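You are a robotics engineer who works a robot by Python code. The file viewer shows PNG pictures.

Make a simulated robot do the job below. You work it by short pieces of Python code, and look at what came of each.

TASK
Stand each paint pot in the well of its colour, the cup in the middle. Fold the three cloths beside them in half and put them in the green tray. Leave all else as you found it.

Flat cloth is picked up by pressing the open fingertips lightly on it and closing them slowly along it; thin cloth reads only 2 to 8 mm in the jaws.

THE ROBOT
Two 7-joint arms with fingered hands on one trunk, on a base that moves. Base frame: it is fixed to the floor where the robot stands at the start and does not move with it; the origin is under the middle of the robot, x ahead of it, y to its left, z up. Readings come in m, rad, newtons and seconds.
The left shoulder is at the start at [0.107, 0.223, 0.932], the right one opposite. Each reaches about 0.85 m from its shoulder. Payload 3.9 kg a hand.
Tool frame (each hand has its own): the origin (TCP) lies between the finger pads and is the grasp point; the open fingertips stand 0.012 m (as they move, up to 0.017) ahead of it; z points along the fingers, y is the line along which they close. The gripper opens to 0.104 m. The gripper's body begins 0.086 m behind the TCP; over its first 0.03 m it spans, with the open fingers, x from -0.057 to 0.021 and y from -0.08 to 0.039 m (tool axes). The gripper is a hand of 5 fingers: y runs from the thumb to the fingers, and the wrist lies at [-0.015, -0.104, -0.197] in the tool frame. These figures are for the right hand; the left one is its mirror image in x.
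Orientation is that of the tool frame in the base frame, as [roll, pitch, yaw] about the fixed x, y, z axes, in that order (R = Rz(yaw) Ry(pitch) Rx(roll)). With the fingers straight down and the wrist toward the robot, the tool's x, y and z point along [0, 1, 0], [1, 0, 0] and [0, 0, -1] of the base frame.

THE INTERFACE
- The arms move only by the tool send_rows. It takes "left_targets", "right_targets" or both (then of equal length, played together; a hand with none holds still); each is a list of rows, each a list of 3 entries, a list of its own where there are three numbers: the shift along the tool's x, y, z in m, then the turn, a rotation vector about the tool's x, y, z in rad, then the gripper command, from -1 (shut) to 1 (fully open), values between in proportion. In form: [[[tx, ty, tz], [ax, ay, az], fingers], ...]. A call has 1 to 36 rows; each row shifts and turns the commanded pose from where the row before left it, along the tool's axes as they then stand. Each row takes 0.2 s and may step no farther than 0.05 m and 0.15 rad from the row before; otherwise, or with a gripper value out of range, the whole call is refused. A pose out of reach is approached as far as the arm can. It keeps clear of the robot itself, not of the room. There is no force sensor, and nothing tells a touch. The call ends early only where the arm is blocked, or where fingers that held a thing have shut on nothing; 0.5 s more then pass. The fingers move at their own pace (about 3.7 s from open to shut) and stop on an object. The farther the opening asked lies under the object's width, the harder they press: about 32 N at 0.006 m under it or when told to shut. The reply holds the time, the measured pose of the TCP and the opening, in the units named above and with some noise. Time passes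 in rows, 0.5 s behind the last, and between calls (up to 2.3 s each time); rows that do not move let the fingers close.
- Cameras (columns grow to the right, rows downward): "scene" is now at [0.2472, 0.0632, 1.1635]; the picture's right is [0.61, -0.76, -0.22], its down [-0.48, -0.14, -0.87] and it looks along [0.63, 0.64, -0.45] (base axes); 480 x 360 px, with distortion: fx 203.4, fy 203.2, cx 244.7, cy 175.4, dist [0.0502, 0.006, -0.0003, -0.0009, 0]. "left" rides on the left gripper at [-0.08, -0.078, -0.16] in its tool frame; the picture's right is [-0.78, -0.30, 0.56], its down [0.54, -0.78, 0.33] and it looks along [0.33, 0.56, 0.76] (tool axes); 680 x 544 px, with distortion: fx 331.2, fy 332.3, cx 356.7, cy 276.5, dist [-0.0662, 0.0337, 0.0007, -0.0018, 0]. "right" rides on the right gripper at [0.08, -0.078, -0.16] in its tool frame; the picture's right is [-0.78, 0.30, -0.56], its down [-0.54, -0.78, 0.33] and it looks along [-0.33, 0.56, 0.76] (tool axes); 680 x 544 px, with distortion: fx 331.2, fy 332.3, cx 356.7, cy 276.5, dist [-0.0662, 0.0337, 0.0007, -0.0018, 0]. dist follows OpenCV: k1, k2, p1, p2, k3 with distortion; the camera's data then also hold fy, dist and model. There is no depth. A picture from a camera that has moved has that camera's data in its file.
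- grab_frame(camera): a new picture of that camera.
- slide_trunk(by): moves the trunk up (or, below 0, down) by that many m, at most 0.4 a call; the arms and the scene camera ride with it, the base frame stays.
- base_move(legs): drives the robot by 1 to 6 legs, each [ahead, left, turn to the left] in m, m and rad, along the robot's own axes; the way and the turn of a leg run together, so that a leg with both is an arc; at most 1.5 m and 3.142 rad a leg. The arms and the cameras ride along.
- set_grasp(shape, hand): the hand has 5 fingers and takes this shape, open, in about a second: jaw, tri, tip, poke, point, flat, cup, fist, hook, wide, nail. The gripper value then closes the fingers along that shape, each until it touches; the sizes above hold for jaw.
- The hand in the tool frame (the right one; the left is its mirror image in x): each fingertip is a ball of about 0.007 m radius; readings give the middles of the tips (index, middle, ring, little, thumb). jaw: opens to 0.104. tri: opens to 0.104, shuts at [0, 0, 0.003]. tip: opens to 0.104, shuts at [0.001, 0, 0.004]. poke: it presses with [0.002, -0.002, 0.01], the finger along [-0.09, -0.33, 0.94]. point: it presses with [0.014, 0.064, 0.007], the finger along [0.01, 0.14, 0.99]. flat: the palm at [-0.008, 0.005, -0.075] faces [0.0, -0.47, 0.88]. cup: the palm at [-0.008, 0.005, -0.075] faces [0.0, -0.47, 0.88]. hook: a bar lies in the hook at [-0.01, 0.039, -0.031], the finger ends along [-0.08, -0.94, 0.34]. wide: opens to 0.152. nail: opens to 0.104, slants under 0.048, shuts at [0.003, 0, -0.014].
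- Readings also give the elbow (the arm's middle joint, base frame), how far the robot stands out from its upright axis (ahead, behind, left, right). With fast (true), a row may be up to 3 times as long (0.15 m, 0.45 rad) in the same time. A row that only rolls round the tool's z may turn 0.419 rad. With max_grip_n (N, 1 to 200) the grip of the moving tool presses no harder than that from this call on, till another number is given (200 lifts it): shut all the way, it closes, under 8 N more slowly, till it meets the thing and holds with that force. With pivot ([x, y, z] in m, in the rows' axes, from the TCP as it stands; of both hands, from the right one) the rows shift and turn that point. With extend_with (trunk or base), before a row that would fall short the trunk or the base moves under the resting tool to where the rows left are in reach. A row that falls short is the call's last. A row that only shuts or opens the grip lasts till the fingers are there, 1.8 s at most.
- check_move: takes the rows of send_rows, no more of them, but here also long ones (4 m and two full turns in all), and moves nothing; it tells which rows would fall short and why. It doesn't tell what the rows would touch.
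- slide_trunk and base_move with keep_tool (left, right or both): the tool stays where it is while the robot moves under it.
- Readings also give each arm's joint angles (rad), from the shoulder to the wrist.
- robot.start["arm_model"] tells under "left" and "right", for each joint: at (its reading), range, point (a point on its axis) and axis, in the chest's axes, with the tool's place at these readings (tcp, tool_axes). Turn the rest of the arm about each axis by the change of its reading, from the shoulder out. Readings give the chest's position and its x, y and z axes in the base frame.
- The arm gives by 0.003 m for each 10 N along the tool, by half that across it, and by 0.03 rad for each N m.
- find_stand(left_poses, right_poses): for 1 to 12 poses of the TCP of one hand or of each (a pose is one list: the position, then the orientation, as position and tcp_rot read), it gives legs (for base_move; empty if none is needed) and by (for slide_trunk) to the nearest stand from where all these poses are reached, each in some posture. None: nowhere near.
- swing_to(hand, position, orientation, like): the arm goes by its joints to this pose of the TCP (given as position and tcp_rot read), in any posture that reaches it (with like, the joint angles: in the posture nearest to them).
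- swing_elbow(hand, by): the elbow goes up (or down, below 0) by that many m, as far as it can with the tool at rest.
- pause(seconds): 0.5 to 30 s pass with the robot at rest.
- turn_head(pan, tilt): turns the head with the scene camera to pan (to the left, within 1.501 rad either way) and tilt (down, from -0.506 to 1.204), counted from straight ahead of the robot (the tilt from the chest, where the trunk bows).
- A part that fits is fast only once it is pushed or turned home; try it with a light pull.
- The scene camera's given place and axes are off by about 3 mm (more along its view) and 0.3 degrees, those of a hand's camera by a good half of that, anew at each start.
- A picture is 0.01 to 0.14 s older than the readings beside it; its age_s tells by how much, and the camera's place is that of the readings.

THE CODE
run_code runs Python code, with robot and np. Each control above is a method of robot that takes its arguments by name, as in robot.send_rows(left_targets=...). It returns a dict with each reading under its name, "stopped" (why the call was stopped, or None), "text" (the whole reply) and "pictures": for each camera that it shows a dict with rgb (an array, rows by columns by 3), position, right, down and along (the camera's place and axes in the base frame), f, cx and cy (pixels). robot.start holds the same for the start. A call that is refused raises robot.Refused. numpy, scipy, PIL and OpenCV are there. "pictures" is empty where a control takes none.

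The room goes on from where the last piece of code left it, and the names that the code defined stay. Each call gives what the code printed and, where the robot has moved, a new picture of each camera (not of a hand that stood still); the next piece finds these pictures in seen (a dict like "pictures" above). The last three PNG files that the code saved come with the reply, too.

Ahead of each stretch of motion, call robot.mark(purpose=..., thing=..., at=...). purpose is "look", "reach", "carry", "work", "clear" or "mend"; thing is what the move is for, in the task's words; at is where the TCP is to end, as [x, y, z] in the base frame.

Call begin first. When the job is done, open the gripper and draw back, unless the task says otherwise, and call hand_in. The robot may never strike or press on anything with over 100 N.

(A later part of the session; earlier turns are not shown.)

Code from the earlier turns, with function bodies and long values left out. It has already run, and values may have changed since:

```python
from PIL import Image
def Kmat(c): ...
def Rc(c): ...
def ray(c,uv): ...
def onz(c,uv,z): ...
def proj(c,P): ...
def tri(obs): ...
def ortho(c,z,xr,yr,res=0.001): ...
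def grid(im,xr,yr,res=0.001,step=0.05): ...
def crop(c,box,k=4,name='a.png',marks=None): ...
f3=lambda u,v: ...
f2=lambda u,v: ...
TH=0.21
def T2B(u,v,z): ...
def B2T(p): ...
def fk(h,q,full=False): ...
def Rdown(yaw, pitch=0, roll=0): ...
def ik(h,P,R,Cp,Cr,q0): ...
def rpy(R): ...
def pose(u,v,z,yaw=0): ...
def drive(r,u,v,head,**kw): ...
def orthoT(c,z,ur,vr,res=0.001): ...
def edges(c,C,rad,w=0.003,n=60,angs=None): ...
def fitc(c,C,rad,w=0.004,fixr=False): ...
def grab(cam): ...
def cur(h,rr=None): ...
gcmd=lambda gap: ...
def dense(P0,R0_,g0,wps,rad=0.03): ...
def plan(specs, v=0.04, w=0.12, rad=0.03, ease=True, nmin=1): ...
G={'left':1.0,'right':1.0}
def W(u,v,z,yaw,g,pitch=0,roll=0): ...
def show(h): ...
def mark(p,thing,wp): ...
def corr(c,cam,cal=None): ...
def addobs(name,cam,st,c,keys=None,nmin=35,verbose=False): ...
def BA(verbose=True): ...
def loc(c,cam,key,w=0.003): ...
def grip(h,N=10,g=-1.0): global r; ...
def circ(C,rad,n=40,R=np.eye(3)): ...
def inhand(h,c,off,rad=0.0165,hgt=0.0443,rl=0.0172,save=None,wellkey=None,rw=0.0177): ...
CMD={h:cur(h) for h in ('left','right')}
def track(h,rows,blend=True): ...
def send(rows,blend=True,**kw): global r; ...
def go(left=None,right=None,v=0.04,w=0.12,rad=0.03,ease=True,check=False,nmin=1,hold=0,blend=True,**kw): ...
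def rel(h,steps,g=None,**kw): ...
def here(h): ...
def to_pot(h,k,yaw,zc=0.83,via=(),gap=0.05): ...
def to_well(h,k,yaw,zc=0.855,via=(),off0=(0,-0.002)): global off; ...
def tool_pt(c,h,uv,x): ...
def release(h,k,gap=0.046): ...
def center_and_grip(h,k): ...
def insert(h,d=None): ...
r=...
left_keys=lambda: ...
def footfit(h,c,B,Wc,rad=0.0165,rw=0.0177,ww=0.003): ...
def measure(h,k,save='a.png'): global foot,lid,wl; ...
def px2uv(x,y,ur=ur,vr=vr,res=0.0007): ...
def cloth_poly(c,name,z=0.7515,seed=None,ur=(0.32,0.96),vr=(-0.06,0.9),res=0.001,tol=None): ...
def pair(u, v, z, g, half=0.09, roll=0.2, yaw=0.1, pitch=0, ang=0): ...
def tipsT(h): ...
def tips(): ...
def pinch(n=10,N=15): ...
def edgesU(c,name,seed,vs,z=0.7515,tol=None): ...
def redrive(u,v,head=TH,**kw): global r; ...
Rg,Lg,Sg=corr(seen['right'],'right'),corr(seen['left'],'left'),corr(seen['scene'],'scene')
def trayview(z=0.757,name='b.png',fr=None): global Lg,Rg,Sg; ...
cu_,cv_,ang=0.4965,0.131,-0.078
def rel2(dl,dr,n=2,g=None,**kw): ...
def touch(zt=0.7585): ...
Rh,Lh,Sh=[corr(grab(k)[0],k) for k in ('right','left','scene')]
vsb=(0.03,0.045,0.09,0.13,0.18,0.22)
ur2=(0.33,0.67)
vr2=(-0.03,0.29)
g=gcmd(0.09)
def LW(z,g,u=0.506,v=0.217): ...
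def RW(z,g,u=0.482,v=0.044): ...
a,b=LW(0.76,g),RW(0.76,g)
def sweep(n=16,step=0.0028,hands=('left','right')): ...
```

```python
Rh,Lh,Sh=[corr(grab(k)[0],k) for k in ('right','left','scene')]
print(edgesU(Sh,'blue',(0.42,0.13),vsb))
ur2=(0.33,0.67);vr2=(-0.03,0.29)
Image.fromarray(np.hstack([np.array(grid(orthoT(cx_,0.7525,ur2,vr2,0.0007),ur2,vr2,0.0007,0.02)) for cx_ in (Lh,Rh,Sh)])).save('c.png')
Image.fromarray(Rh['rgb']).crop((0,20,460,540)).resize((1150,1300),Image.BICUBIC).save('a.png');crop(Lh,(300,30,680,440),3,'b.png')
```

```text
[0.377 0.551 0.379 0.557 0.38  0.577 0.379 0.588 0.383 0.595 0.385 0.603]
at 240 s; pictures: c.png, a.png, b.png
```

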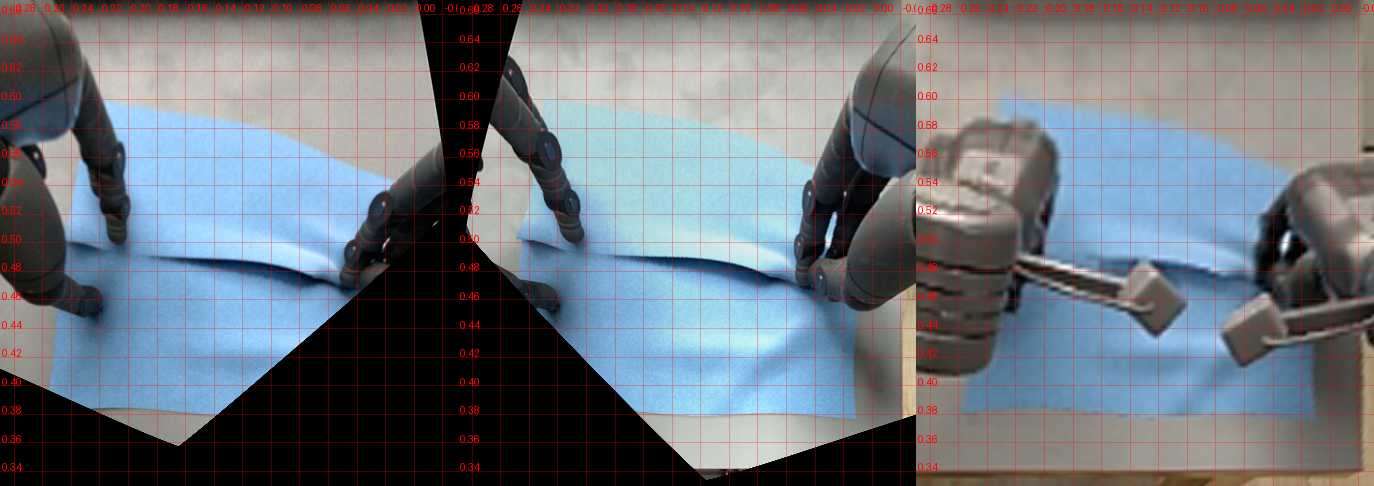

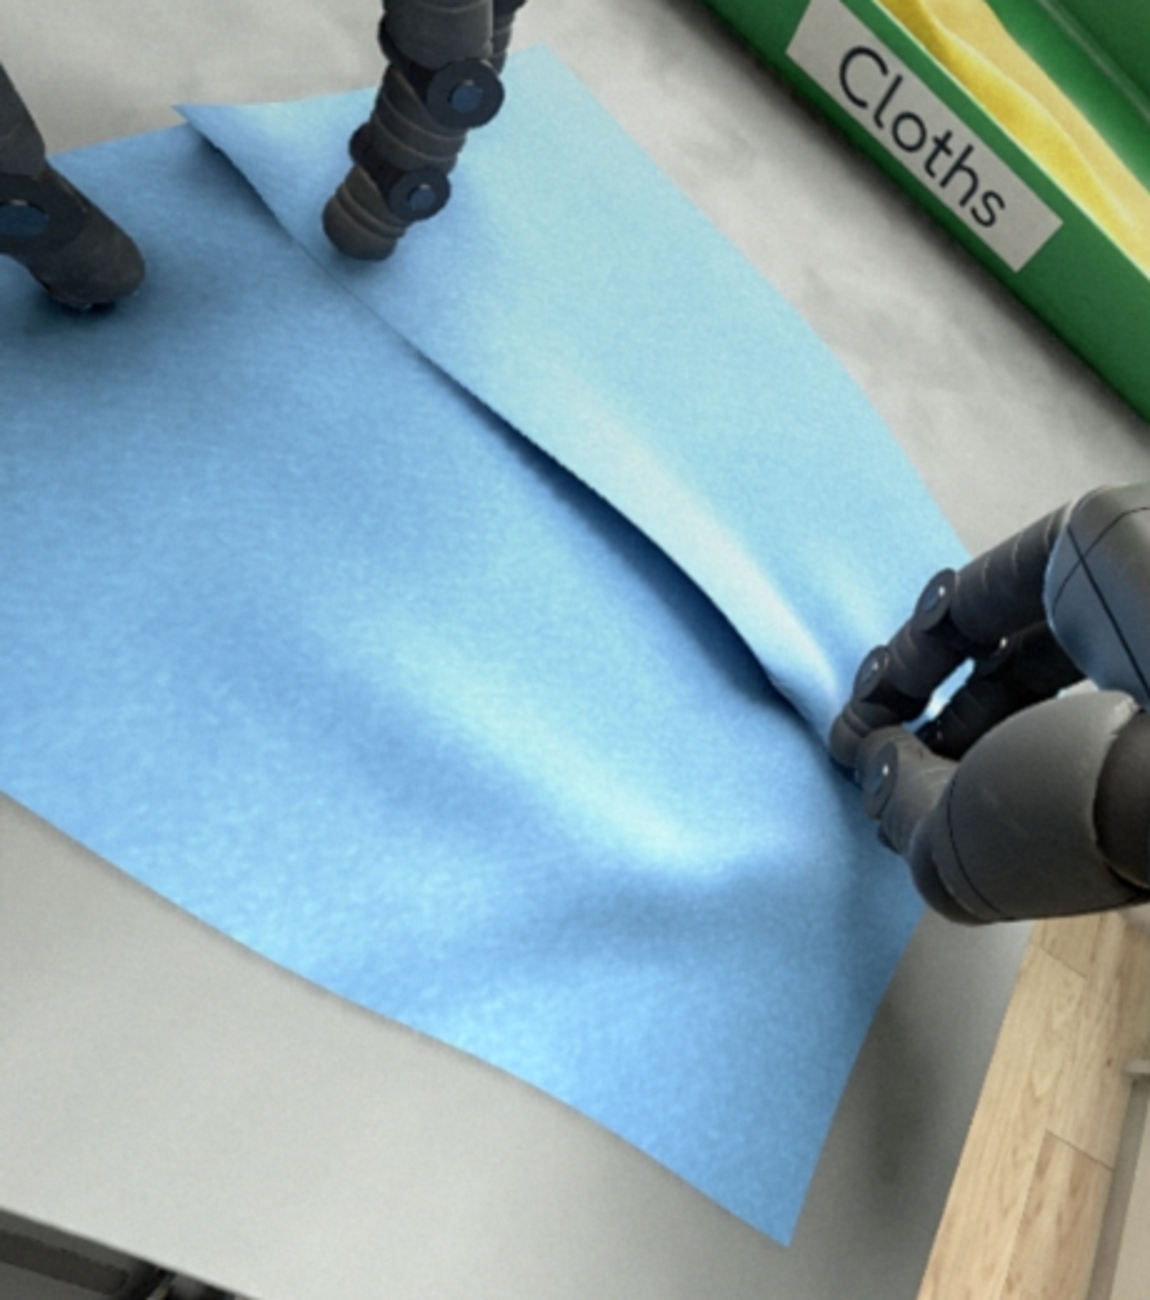

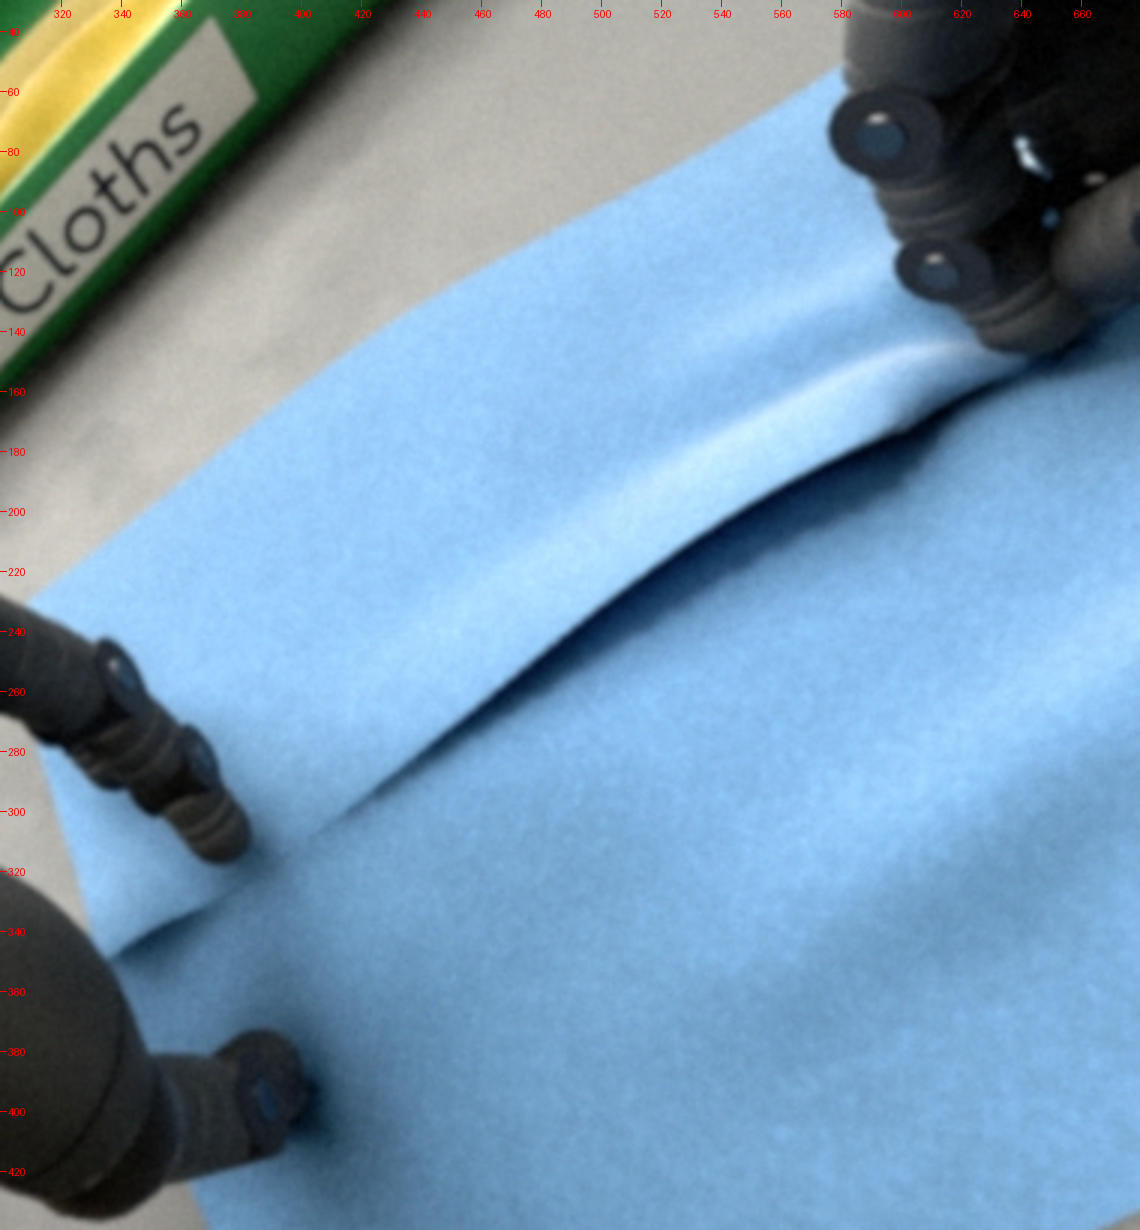

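```python
def FP(h,u,v,z,yaw,pitch,gap,roll=0.04,side=1):
    # pose that puts the finger pair (side=1) or the thumb (side=-1) tip centre at u,v,z
    R=Rdown(TH+yaw,pitch,roll if h=='right' else -roll)
    loc_=np.array([0,gap/2+0.0072,0.004]) if side>0 else np.array([0,-gap/2-0.0072,0.003])
    return (T2B(u,v,z)-R@loc_,R,gcmd(gap))
mark('mend','blue cloth',T2B(0.56,cv_,0.77))
gp=0.06;PI=-0.2
G['left']=G['right']=gcmd(gp)
ul,vl,zl,yl=here('left');ur_,vr_,zr,yr_=here('right')
L=[W(ul,vl,0.778,-0.2,G['left'],-0.03,-0.04),FP('left',0.565,0.212,0.778,-0.15,PI,gp,0.06),FP('left',0.565,0.212,0.7568,-0.15,PI,gp,0.06)]
Rr=[W(ur_,vr_,0.778,0.1,G['left'],-0.03,0.04),FP('right',0.53,0.036,0.778,0.1,PI,gp,0.06),FP('right',0.53,0.036,0.7568,0.1,PI,gp,0.06)]
print(np.linalg.norm(Rr[2][0]+Rr[2][1]@[0.08,-0.078,-0.16]-L[2][0]-L[2][1]@[-0.08,-0.078,-0.16]))
go(left=L,right=Rr,v=0.009,rad=0.008,blend=False,nmin=10,max_grip_n=25);tips()
rel2((0.022,0,0),(0.05,0,0),n=8);tips()
Sh=corr(grab('scene')[0],'scene');print(edgesU(Sh,'blue',(0.42,0.13),vsb))
```

```text
0.06528396779278735
left t 242.9 uvz [0.5307 0.2174 0.7694] rot [-0.103  0.178 -0.15 ] gap 0.0592 q [ 1.26  0.35 -1.66  1.83  0.73 -1.34  1.48] elb [0.44 0.55 1.02] stop None
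right t 242.9 uvz [0.4951 0.0324 0.7697] rot [0.016 0.205 0.097] gap 0.0592 q [ 0.54  0.94 -0.85  2.18 -2.49  1.35 -2.22] elb [ 0.25 -0.24  0.96] stop None
left cmd [0.5298 0.2176 0.7681] tips [0.564  0.2031 0.7594 0.5657 0.2203 0.7575 0.4946 0.2232 0.7734]
right cmd [0.4945 0.0322 0.7681] tips [0.5291 0.0457 0.759  0.5315 0.0267 0.7589 0.4587 0.0284 0.7751]
left t 245.0 uvz [0.5508 0.2165 0.7698] rot [-0.104  0.179 -0.151] gap 0.0592 q [ 1.27  0.34 -1.64  1.76  0.76 -1.3   1.42] elb [0.44 0.55 1.02] stop None
right t 245.0 uvz [0.5439 0.0327 0.77  ] rot [0.015 0.205 0.096] gap 0.06 q [ 0.65  0.86 -0.86  2.01 -2.44  1.34 -2.31] elb [ 0.28 -0.22  0.96] stop None
left cmd [0.5518 0.2176 0.7681] tips [0.5841 0.2022 0.7597 0.5866 0.2204 0.7577 0.5148 0.2224 0.7739]
right cmd [0.5445 0.0322 0.7681] tips [0.5779 0.0461 0.7593 0.5803 0.0271 0.758  0.5074 0.0288 0.7754]
[0.377 0.59  0.379 0.599 0.38  0.605 0.379 0.61  0.383 0.613 0.385 0.522]
at 245 s; pictures: scene, right, left
```

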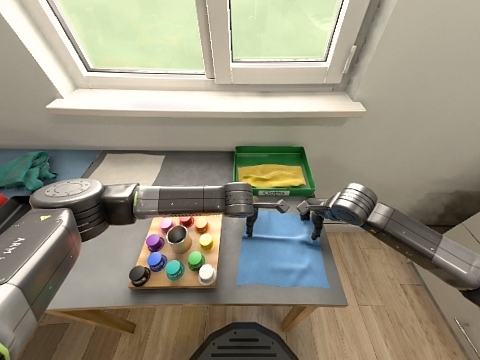

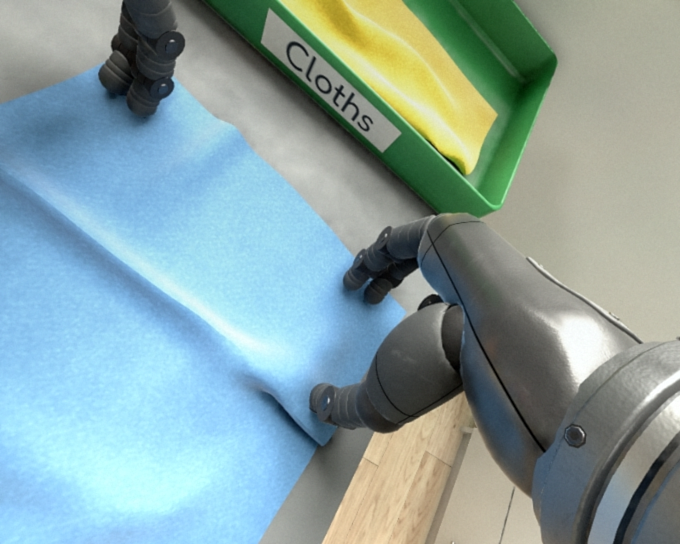

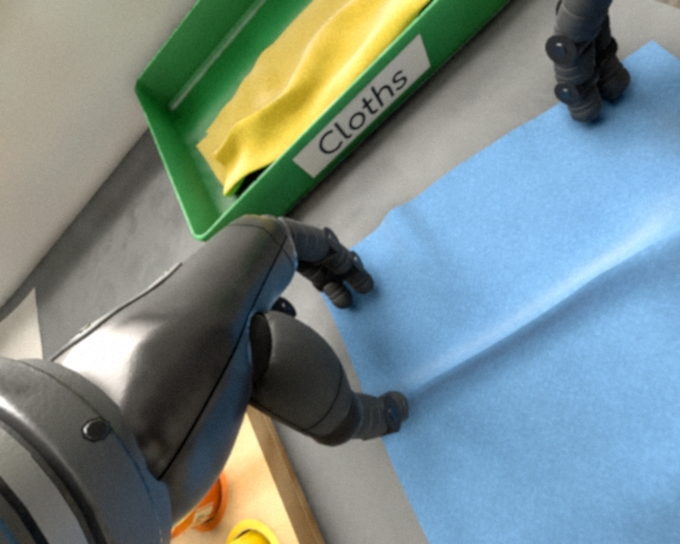

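```python
Rh,Lh,Sh=[corr(grab(k)[0],k) for k in ('right','left','scene')]
ur2=(0.35,0.65);vr2=(-0.02,0.28)
Image.fromarray(np.hstack([np.array(grid(orthoT(cx_,0.7525,ur2,vr2,0.0006),ur2,vr2,0.0006,0.02)) for cx_ in (Lh,Rh,Sh)])).save('c.png')
crop(Rh,(0,60,440,500),3,'a.png')
print(B2T(Rh['position']),B2T(Lh['position']),B2T(Sh['position']))
```

```text
[0.4921 0.0976 0.9476] [0.5001 0.1546 0.9443] [0.2224 0.2348 1.3522]
at 245 s; pictures: c.png, a.png
```

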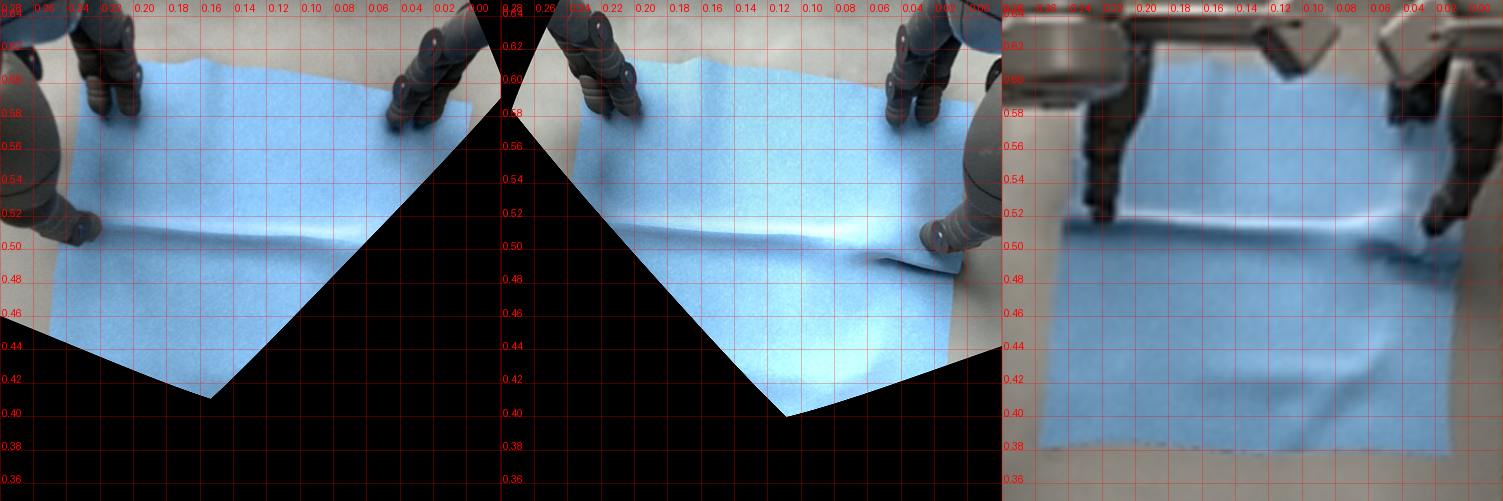

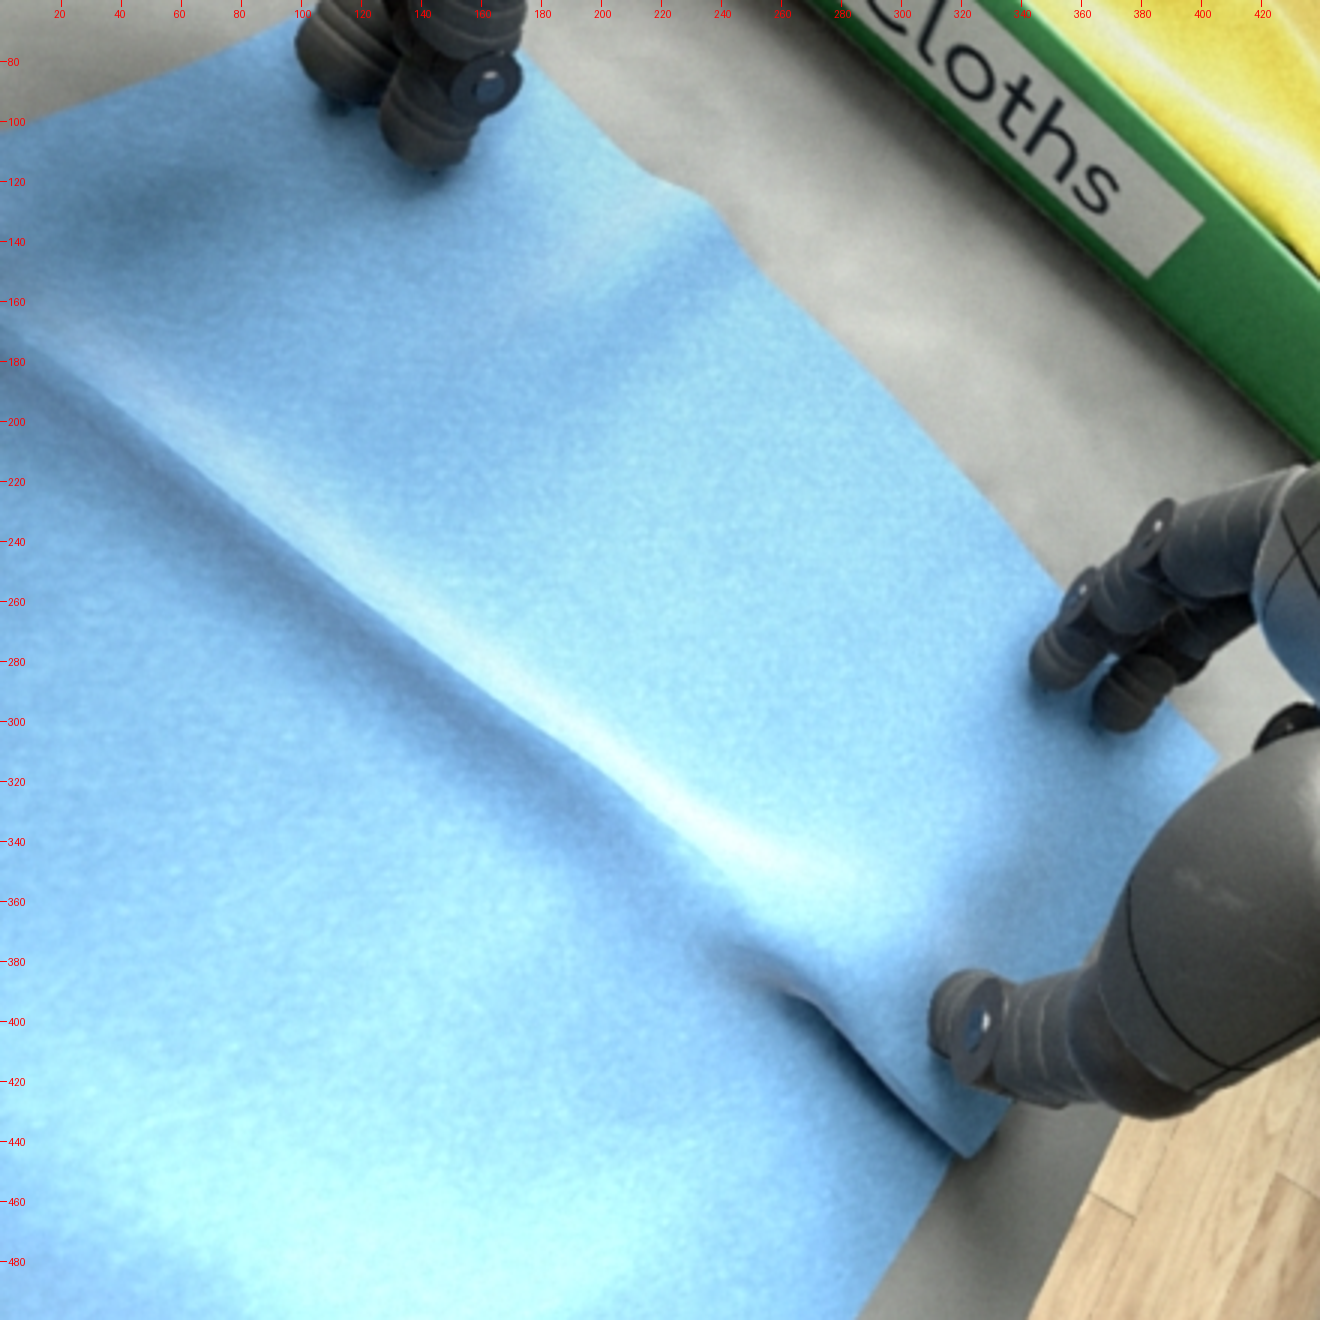

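```python
mark('work','blue cloth',T2B(0.51,cv_,0.765))
rel2((0,0,0),(0.014,0,0),n=3)
gp=0.075;G['left']=G['right']=gcmd(gp);PI=0.14
def up(h,dz,du=0): P,R=CMD[h];return (P+T2B(du,0,dz),R,G[h])
L=[up('left',0.018),FP('left',0.452,0.229,0.775,-0.17,PI,gp,0.08,-1),FP('left',0.452,0.229,0.7568,-0.17,PI,gp,0.08,-1)]
Rr=[up('right',0.018),FP('right',0.444,0.044,0.775,0.1,PI,gp,0.08,-1),FP('right',0.444,0.044,0.7568,0.1,PI,gp,0.08,-1)]
print(np.linalg.norm(Rr[2][0]+Rr[2][1]@[0.08,-0.078,-0.16]-L[2][0]-L[2][1]@[-0.08,-0.078,-0.16]))
go(left=L,right=Rr,v=0.012,rad=0.008,blend=False);tips()
rel2((0.031,0,0),(0.031,0,0),n=7);tips()
Rh,Lh,Sh=[corr(grab(k)[0],k) for k in ('right','left','scene')]
print(edgesU(Sh,'blue',(0.45,0.13),vsb))
Image.fromarray(np.hstack([np.array(grid(orthoT(cx_,0.7525,ur2,vr2,0.0006),ur2,vr2,0.0006,0.02)) for cx_ in (Lh,Rh,Sh)])).save('c.png')
```

```text
left t 246.0 uvz [0.5511 0.2167 0.77  ] rot [-0.104  0.178 -0.152] gap 0.0597 q [ 1.27  0.34 -1.64  1.76  0.76 -1.3   1.42] elb [0.44 0.55 1.02] stop None
right t 246.0 uvz [0.5576 0.0326 0.7701] rot [0.015 0.205 0.098] gap 0.0597 q [ 0.67  0.84 -0.86  1.96 -2.43  1.34 -2.34] elb [ 0.29 -0.22  0.96] stop None
0.06818085619052142
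11 right hand would fall short: row 8, 9, 10 (row 8: joint 5 at its end (1 is at the shoulder); short by 0.004 m and 0.017 rad; another posture of the arm reaches the last pose; with extend_with the robot looks for a place from which the rows are in reach)
left 
Traceback (most recent call last):
  File "code81", line 9, in <module>
    go(left=L,right=Rr,v=0.012,rad=0.008,blend=False);tips()
    ~~^^^^^^^^^^^^^^^^^^^^^^^^^^^^^^^^^^^^^^^^^^^^^^^
  File "code26", line 28, in go
    if not check: raise RuntimeError('not in reach')
                  ^^^^^^^^^^^^^^^^^^^^^^^^^^^^^^^^^^
RuntimeError: not in reach
at 246 s; pictures: scene, right
```

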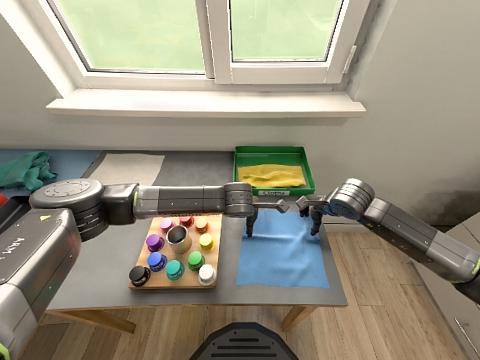

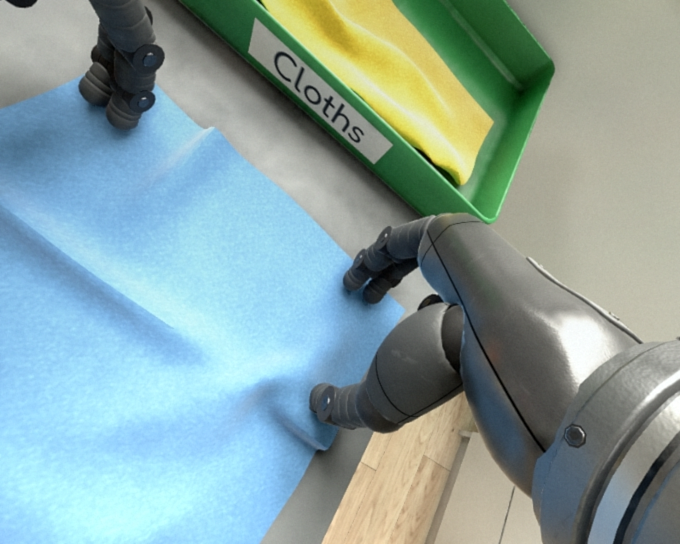

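```python
def three(z=0.7525,ur2=(0.35,0.65),vr2=(-0.02,0.28),name='c.png'):
    global Rh,Lh,Sh
    Rh,Lh,Sh=[corr(grab(k)[0],k) for k in ('right','left','scene')]
    Image.fromarray(np.hstack([np.array(grid(orthoT(cx_,z,ur2,vr2,0.0006),ur2,vr2,0.0006,0.02)) for cx_ in (Lh,Rh,Sh)])).save(name)
three();print(edgesU(Sh,'blue',(0.45,0.13),vsb))
for PI,yw,ro in ((0.1,0.1,0.08),(0.1,0.2,0.06),(0.1,0.0,0.14),(0.14,0.25,0.1),(0.07,0.1,0.08)):
    print(PI,yw,ro)
    go(right=[up('right',0.018),FP('right',0.444,0.044,0.775,yw,PI,gp,ro,-1),FP('right',0.444,0.044,0.7568,yw,PI,gp,ro,-1),FP('right',0.475,0.044,0.7568,yw,PI,gp,ro,-1)],v=0.012,rad=0.004,check=True)
```

```text
[0.377 0.607 0.379 0.616 0.38  0.612 0.378 0.617 0.383 0.614 0.385 0.525]
0.1 0.1 0.08
13 right hand would fall short: row 8, 9 (row 8: joint 5 at its end (1 is at the shoulder); short by 0.003 m and 0.017 rad; another posture of the arm reaches the last pose; with extend_with the robot looks for a place from which the rows are in reach)
right 
0.1 0.2 0.06
13 every row is in reach
right 
0.1 0.0 0.14
13 right hand would fall short: row 8 (row 8: joint 5 at its end (1 is at the shoulder); short by 0.006 m and 0.035 rad; another posture of the arm reaches the last pose; with extend_with the robot looks for a place from which the rows are in reach)
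right 
0.14 0.25 0.1
14 every row is in reach
right 
0.07 0.1 0.08
13 every row is in reach
right
at 246 s; pictures: scene, c.png
```

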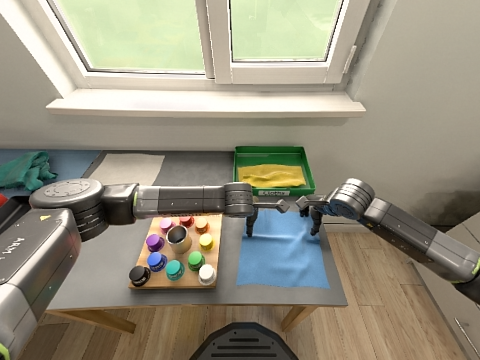

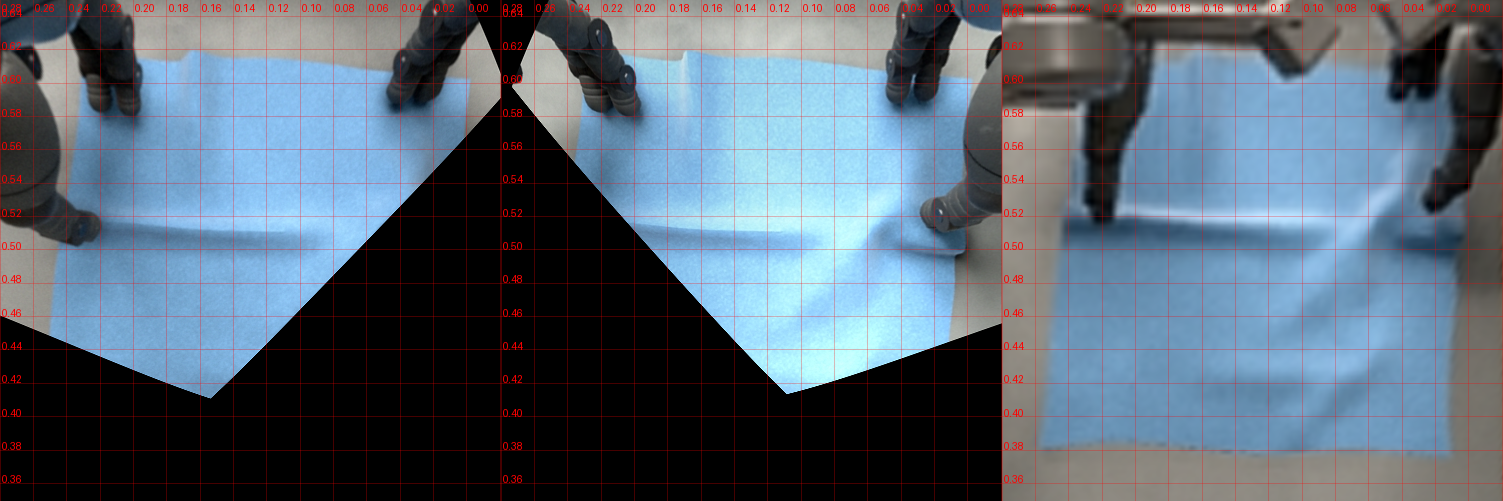

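```python
PI=0.14
L=[up('left',0.018),FP('left',0.452,0.229,0.775,-0.17,PI,gp,0.06,-1),FP('left',0.452,0.229,0.7568,-0.17,PI,gp,0.06,-1)]
Rr=[up('right',0.018),FP('right',0.446,0.04,0.775,0.24,PI,gp,0.08,-1),FP('right',0.446,0.04,0.7568,0.24,PI,gp,0.08,-1)]
print(np.linalg.norm(Rr[2][0]+Rr[2][1]@[0.08,-0.078,-0.16]-L[2][0]-L[2][1]@[-0.08,-0.078,-0.16]))
go(left=L,right=Rr,v=0.012,rad=0.008,blend=False);tips()
rel2((0.032,0,0),(0.03,0,0),n=7);tips()
three();print(edgesU(Sh,'blue',(0.45,0.13),vsb))
```

```text
0.07866875010893011
left t 248.7 uvz [0.4946 0.2218 0.768 ] rot [-0.031 -0.146 -0.171] gap 0.0737 q [ 1.19  0.38 -1.82  2.09  0.2  -1.47  1.74] elb [0.42 0.57 1.  ] stop None
right t 248.7 uvz [0.4884 0.05   0.7686] rot [ 0.106 -0.12   0.237] gap 0.0752 q [ 0.09  0.91 -0.57  2.3  -2.86  1.03 -2.36] elb [ 0.17 -0.24  0.93] stop None
left cmd [0.4952 0.2218 0.766 ] tips [0.5361 0.2051 0.7696 0.5404 0.223  0.7697 0.4517 0.2292 0.7593]
right cmd [0.4886 0.0502 0.766 ] tips [0.529  0.0693 0.7715 0.5338 0.0524 0.7708 0.4443 0.0395 0.7596]
left t 250.7 uvz [0.5259 0.2207 0.7678] rot [-0.031 -0.144 -0.172] gap 0.0722 q [ 1.21  0.39 -1.79  2.01  0.25 -1.39  1.69] elb [0.43 0.57 1.  ] stop None
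right t 250.7 uvz [0.5175 0.0505 0.7681] rot [ 0.106 -0.115  0.238] gap 0.0717 q [ 0.2   0.87 -0.6   2.22 -2.79  1.04 -2.41] elb [ 0.19 -0.23  0.92] stop None
left cmd [0.5272 0.2218 0.766 ] tips [0.5673 0.204  0.7693 0.5717 0.2219 0.7694 0.4836 0.2274 0.7588]
right cmd [0.5186 0.0502 0.766 ] tips [0.5581 0.0699 0.7708 0.563  0.0529 0.77   0.4769 0.0398 0.7591]
[0.408 0.586 0.411 0.619 0.412 0.625 0.411 0.627 0.417 0.628 0.421 0.494]
at 251 s; pictures: scene, right, left, c.png
```

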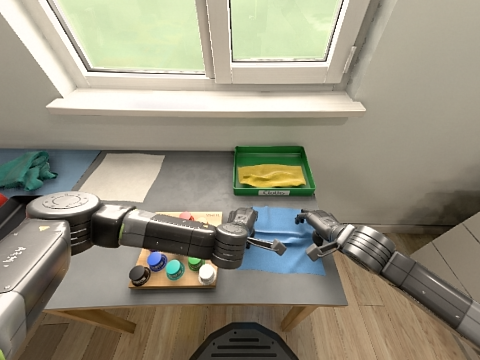

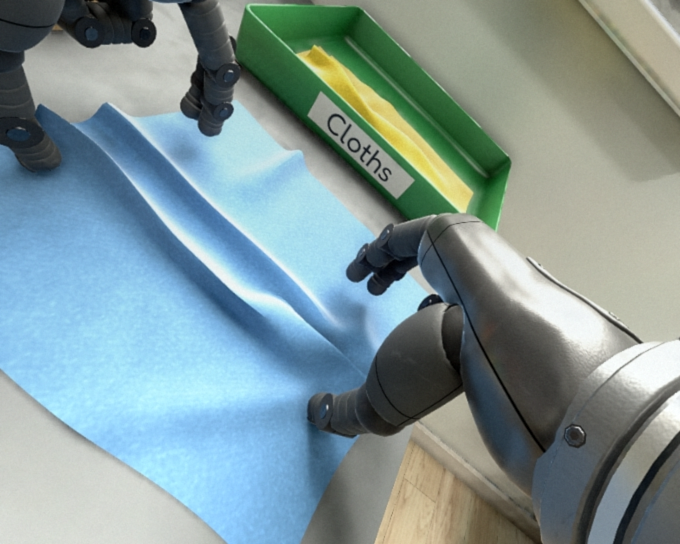

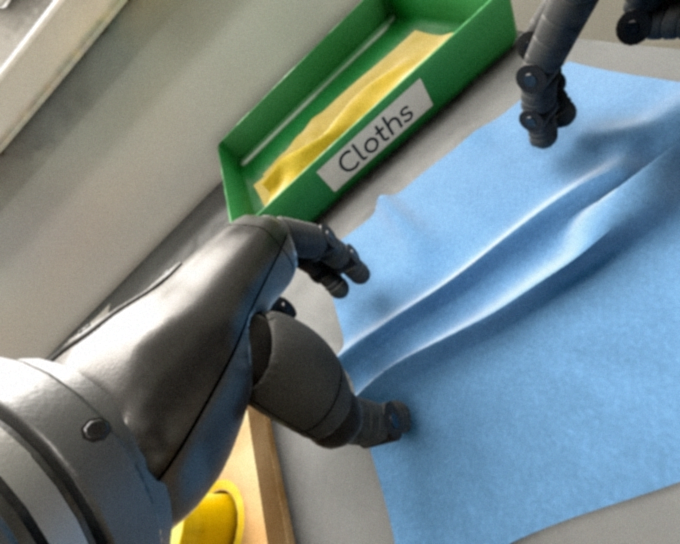

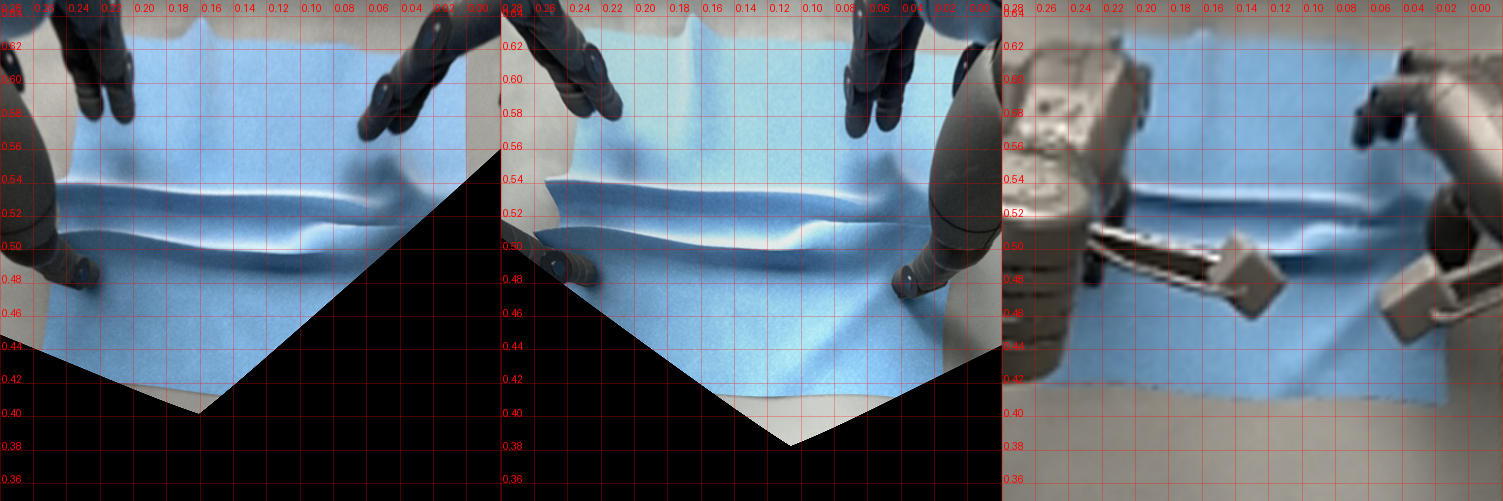

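```python
PI=-0.09
L=[FP('left',0.563,0.213,0.768,-0.15,0.03,gp,0.05),FP('left',0.562,0.213,0.7568,-0.15,PI,gp,0.05)]
Rr=[FP('right',0.561,0.054,0.769,0.15,0.03,gp,0.07),FP('right',0.561,0.052,0.7568,0.15,PI,gp,0.07)]
L[0]=(L[0][0]+[0,0,0.0],)+L[0][1:]
print(np.linalg.norm(Rr[1][0]+Rr[1][1]@[0.08,-0.078,-0.16]-L[1][0]-L[1][1]@[-0.08,-0.078,-0.16]))
go(left=L,right=Rr,v=0.008,w=0.08,rad=0.004,blend=False);tips()
rel2((-0.022,0,0),(-0.024,0,0),n=6);tips()
three();print(edgesU(Sh,'blue',(0.45,0.13),vsb))
```

```text
0.05455220040482262
left t 252.2 uvz [0.5197 0.2195 0.7666] rot [-0.073  0.072 -0.151] gap 0.0762 q [ 1.25  0.36 -1.72  1.94  0.56 -1.37  1.59] elb [0.44 0.56 1.02] stop None
right t 252.2 uvz [0.518  0.0458 0.7671] rot [0.049 0.096 0.147] gap 0.0737 q [ 0.36  0.8  -0.63  2.16 -2.63  1.34 -2.4 ] elb [ 0.23 -0.21  0.92] stop None
left cmd [0.5184 0.2198 0.7648] tips [0.5607 0.2037 0.7585 0.5648 0.2217 0.7584 0.4756 0.2263 0.7678]
right cmd [0.5174 0.0451 0.7648] tips [0.5598 0.0613 0.7602 0.5629 0.044  0.7594 0.4722 0.0391 0.7683]
left t 253.9 uvz [0.4989 0.2197 0.7662] rot [-0.072  0.07  -0.149] gap 0.076 q [ 1.25  0.36 -1.74  2.    0.54 -1.42  1.64] elb [0.43 0.56 1.01] stop None
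right t 253.9 uvz [0.4956 0.0455 0.7668] rot [0.052 0.095 0.148] gap 0.0732 q [ 0.3   0.83 -0.63  2.23 -2.66  1.34 -2.36] elb [ 0.22 -0.22  0.92] stop None
left cmd [0.4964 0.2198 0.7648] tips [0.54   0.204  0.7582 0.5425 0.2213 0.7585 0.4548 0.2265 0.7673]
right cmd [0.4934 0.0451 0.7648] tips [0.5373 0.061  0.7599 0.54   0.0438 0.7578 0.4497 0.0387 0.7679]
[0.407 0.571 0.409 0.601 0.411 0.611 0.411 0.616 0.417 0.614 0.421 0.482]
at 254 s; pictures: scene, right, left, c.png
```

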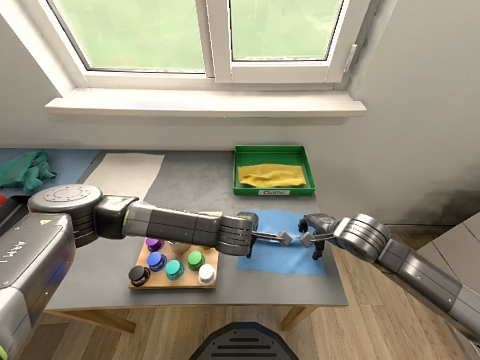

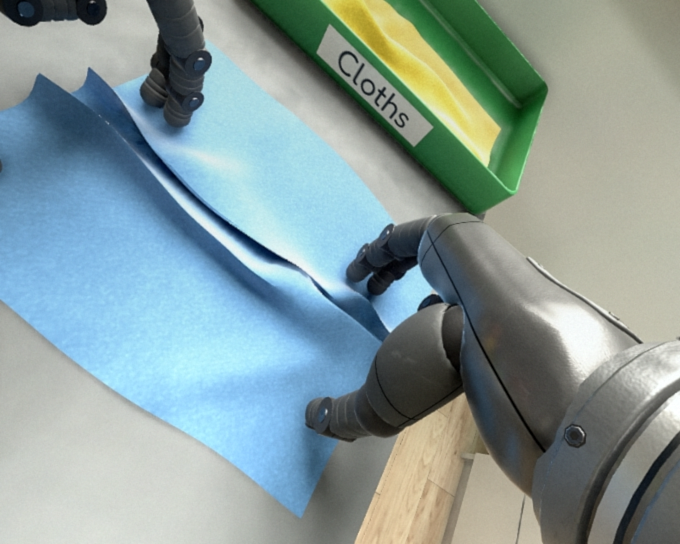

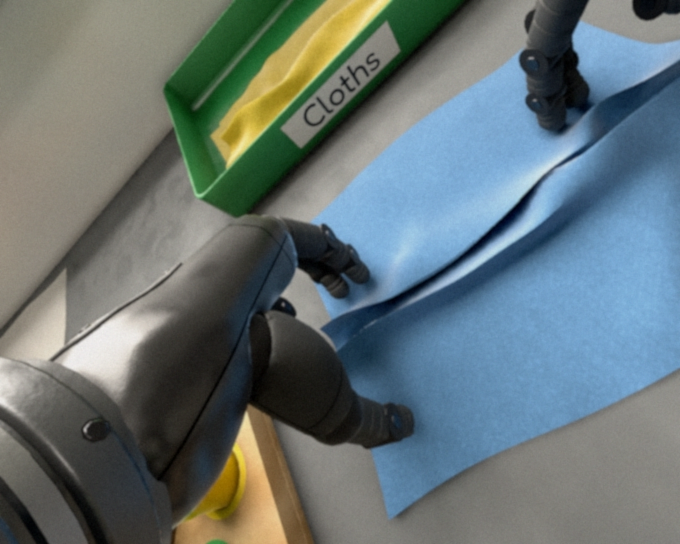

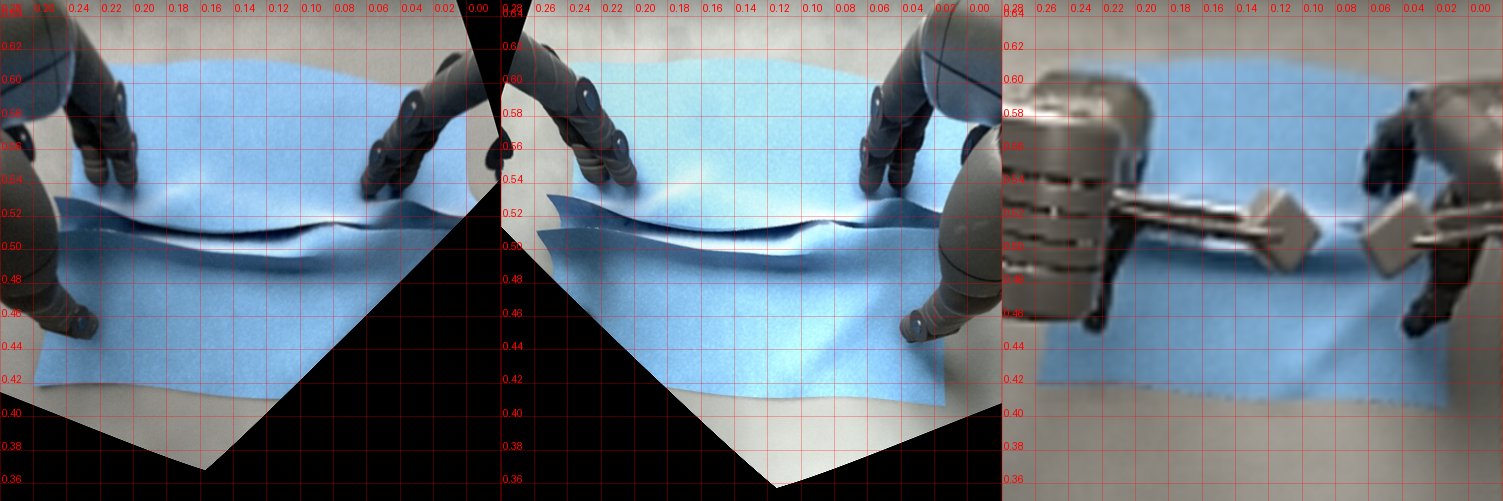

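```python
g=gcmd(0.046);G['left']=G['right']=g
L=[W(0.505,0.22,0.769,-0.15,g,-0.04,-0.05),W(0.513,0.221,0.7675,-0.16,g,0.012,-0.05),W(0.513,0.221,0.7622,-0.16,g,0.012,-0.05)]
Rr=[W(0.503,0.044,0.769,0.15,g,-0.04,0.06),W(0.511,0.043,0.7675,0.13,g,0.012,0.05),W(0.511,0.043,0.7622,0.13,g,0.012,0.05)]
print(np.linalg.norm(Rr[2][0]+Rr[2][1]@[0.08,-0.078,-0.16]-L[2][0]-L[2][1]@[-0.08,-0.078,-0.16]))
go(left=L,right=Rr,v=0.004,w=0.04,rad=0.002,blend=False);tips()
rows=[[[0,0,0],[0,0,0],-1.0]]
send({'left_targets':rows,'right_targets':rows},False,max_grip_n=7.5);tips()
three()
```

```text
0.05882341057061692
left t 256.0 uvz [0.5139 0.2207 0.7626] rot [-0.051 -0.022 -0.157] gap 0.0455 q [ 1.23  0.37 -1.77  1.99  0.41 -1.39  1.66] elb [0.43 0.56 1.01] stop None
right t 256.0 uvz [0.5119 0.0434 0.7635] rot [ 0.055 -0.008  0.128] gap 0.0435 q [ 0.25  0.82 -0.61  2.22 -2.78  1.25 -2.35] elb [ 0.21 -0.22  0.91] stop None
left cmd [0.513  0.221  0.7622] tips [0.5422 0.2077 0.7596 0.5452 0.2245 0.7586 0.483  0.2243 0.7591]
right cmd [0.511  0.043  0.7622] tips [0.54   0.0554 0.7599 0.5423 0.0387 0.7592 0.4813 0.0395 0.7593]
left t 259.1 uvz [0.5134 0.2207 0.7622] rot [-0.051 -0.02  -0.157] gap 0.0025 q [ 1.23  0.37 -1.77  1.99  0.41 -1.39  1.66] elb [0.43 0.56 1.01] stop None
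right t 259.1 uvz [0.5112 0.0432 0.7634] rot [ 0.054 -0.004  0.129] gap 0.0 q [ 0.25  0.82 -0.61  2.22 -2.78  1.25 -2.35] elb [ 0.21 -0.22  0.91] stop None
left cmd [0.513  0.221  0.7622] tips [0.5102 0.213  0.7601 0.517  0.2301 0.7585 0.4966 0.2222 0.7607]
right cmd [0.511  0.043  0.7622] tips [0.512  0.0515 0.7595 0.5143 0.0347 0.7601 0.4995 0.0418 0.7598]
at 259 s; pictures: scene, right, left, c.png
```

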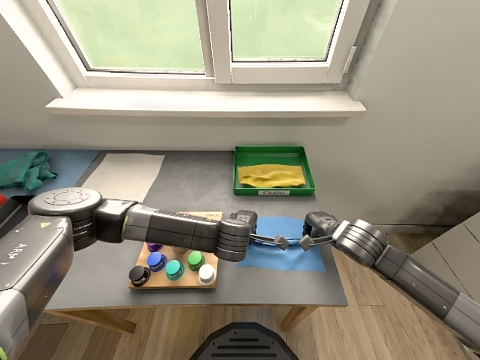

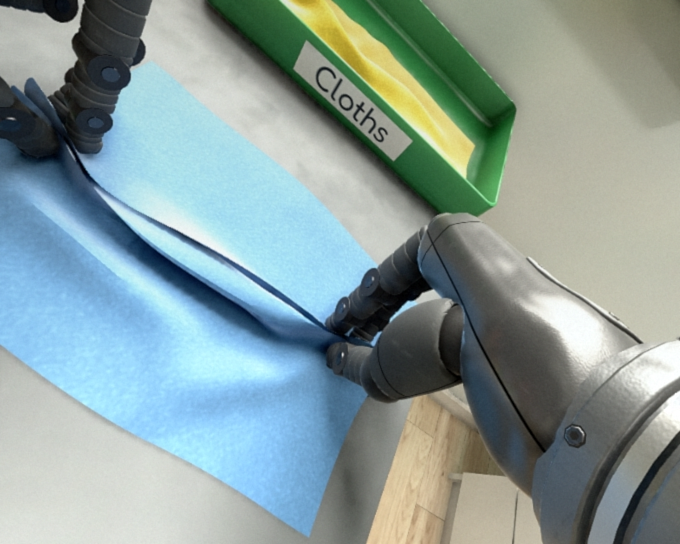

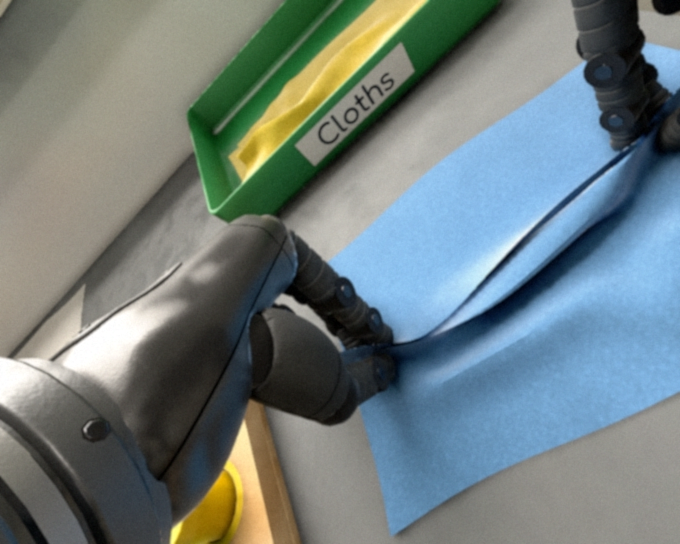

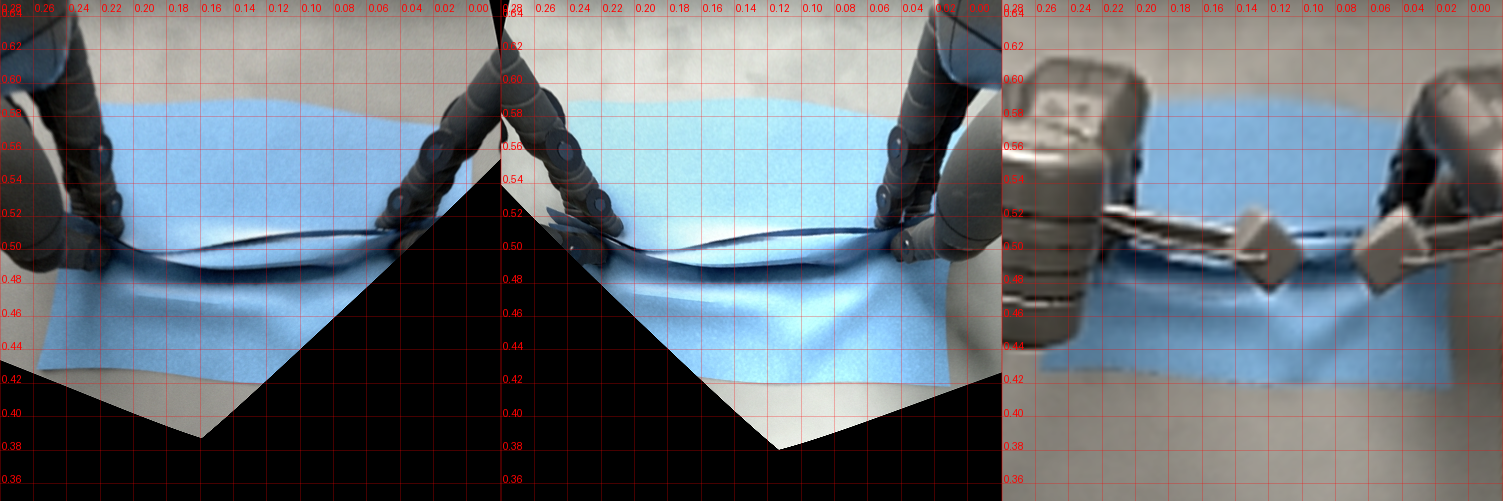

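```python
mark('work','blue cloth',T2B(0.52,0.132,0.89))
HALF,ROLL,YAW=0.089,0.11,0.12;VC=0.133
p=[pair(0.512,0.132,0.80,-1,HALF,0.07,0.14,pitch=0.02),pair(0.525,0.132,0.89,-1,HALF,ROLL,YAW,pitch=0.08),pair(0.66,VC,0.915,-1,HALF,ROLL,YAW,pitch=0.28),pair(0.77,VC,0.905,-1,HALF,ROLL,YAW,pitch=0.42)]
go(left=[w_[0] for w_ in p],right=[w_[1] for w_ in p],v=0.02,rad=0.04,max_grip_n=20);tips()
```

```text
left t 264.0 uvz [0.7713 0.2226 0.9038] rot [-0.016 -0.429 -0.141] gap 0.0 q [ 1.44  0.32 -1.58  1.45  0.37 -0.96  1.43] elb [0.46 0.54 1.07] stop None
right t 264.0 uvz [0.7706 0.0441 0.9056] rot [ 0.203 -0.391  0.105] gap 0.0 q [ 0.83  0.59 -0.62  1.62 -2.65  0.92 -2.6 ] elb [ 0.35 -0.16  0.95] stop None
left cmd [0.7706 0.2223 0.9044] tips [0.768  0.2132 0.9013 0.7729 0.231  0.8994 0.7582 0.2221 0.8946]
right cmd [0.7703 0.0441 0.9053] tips [0.7733 0.0549 0.9042 0.7754 0.0365 0.9019 0.7621 0.0432 0.8985]
at 264 s; pictures: scene, right, left
```

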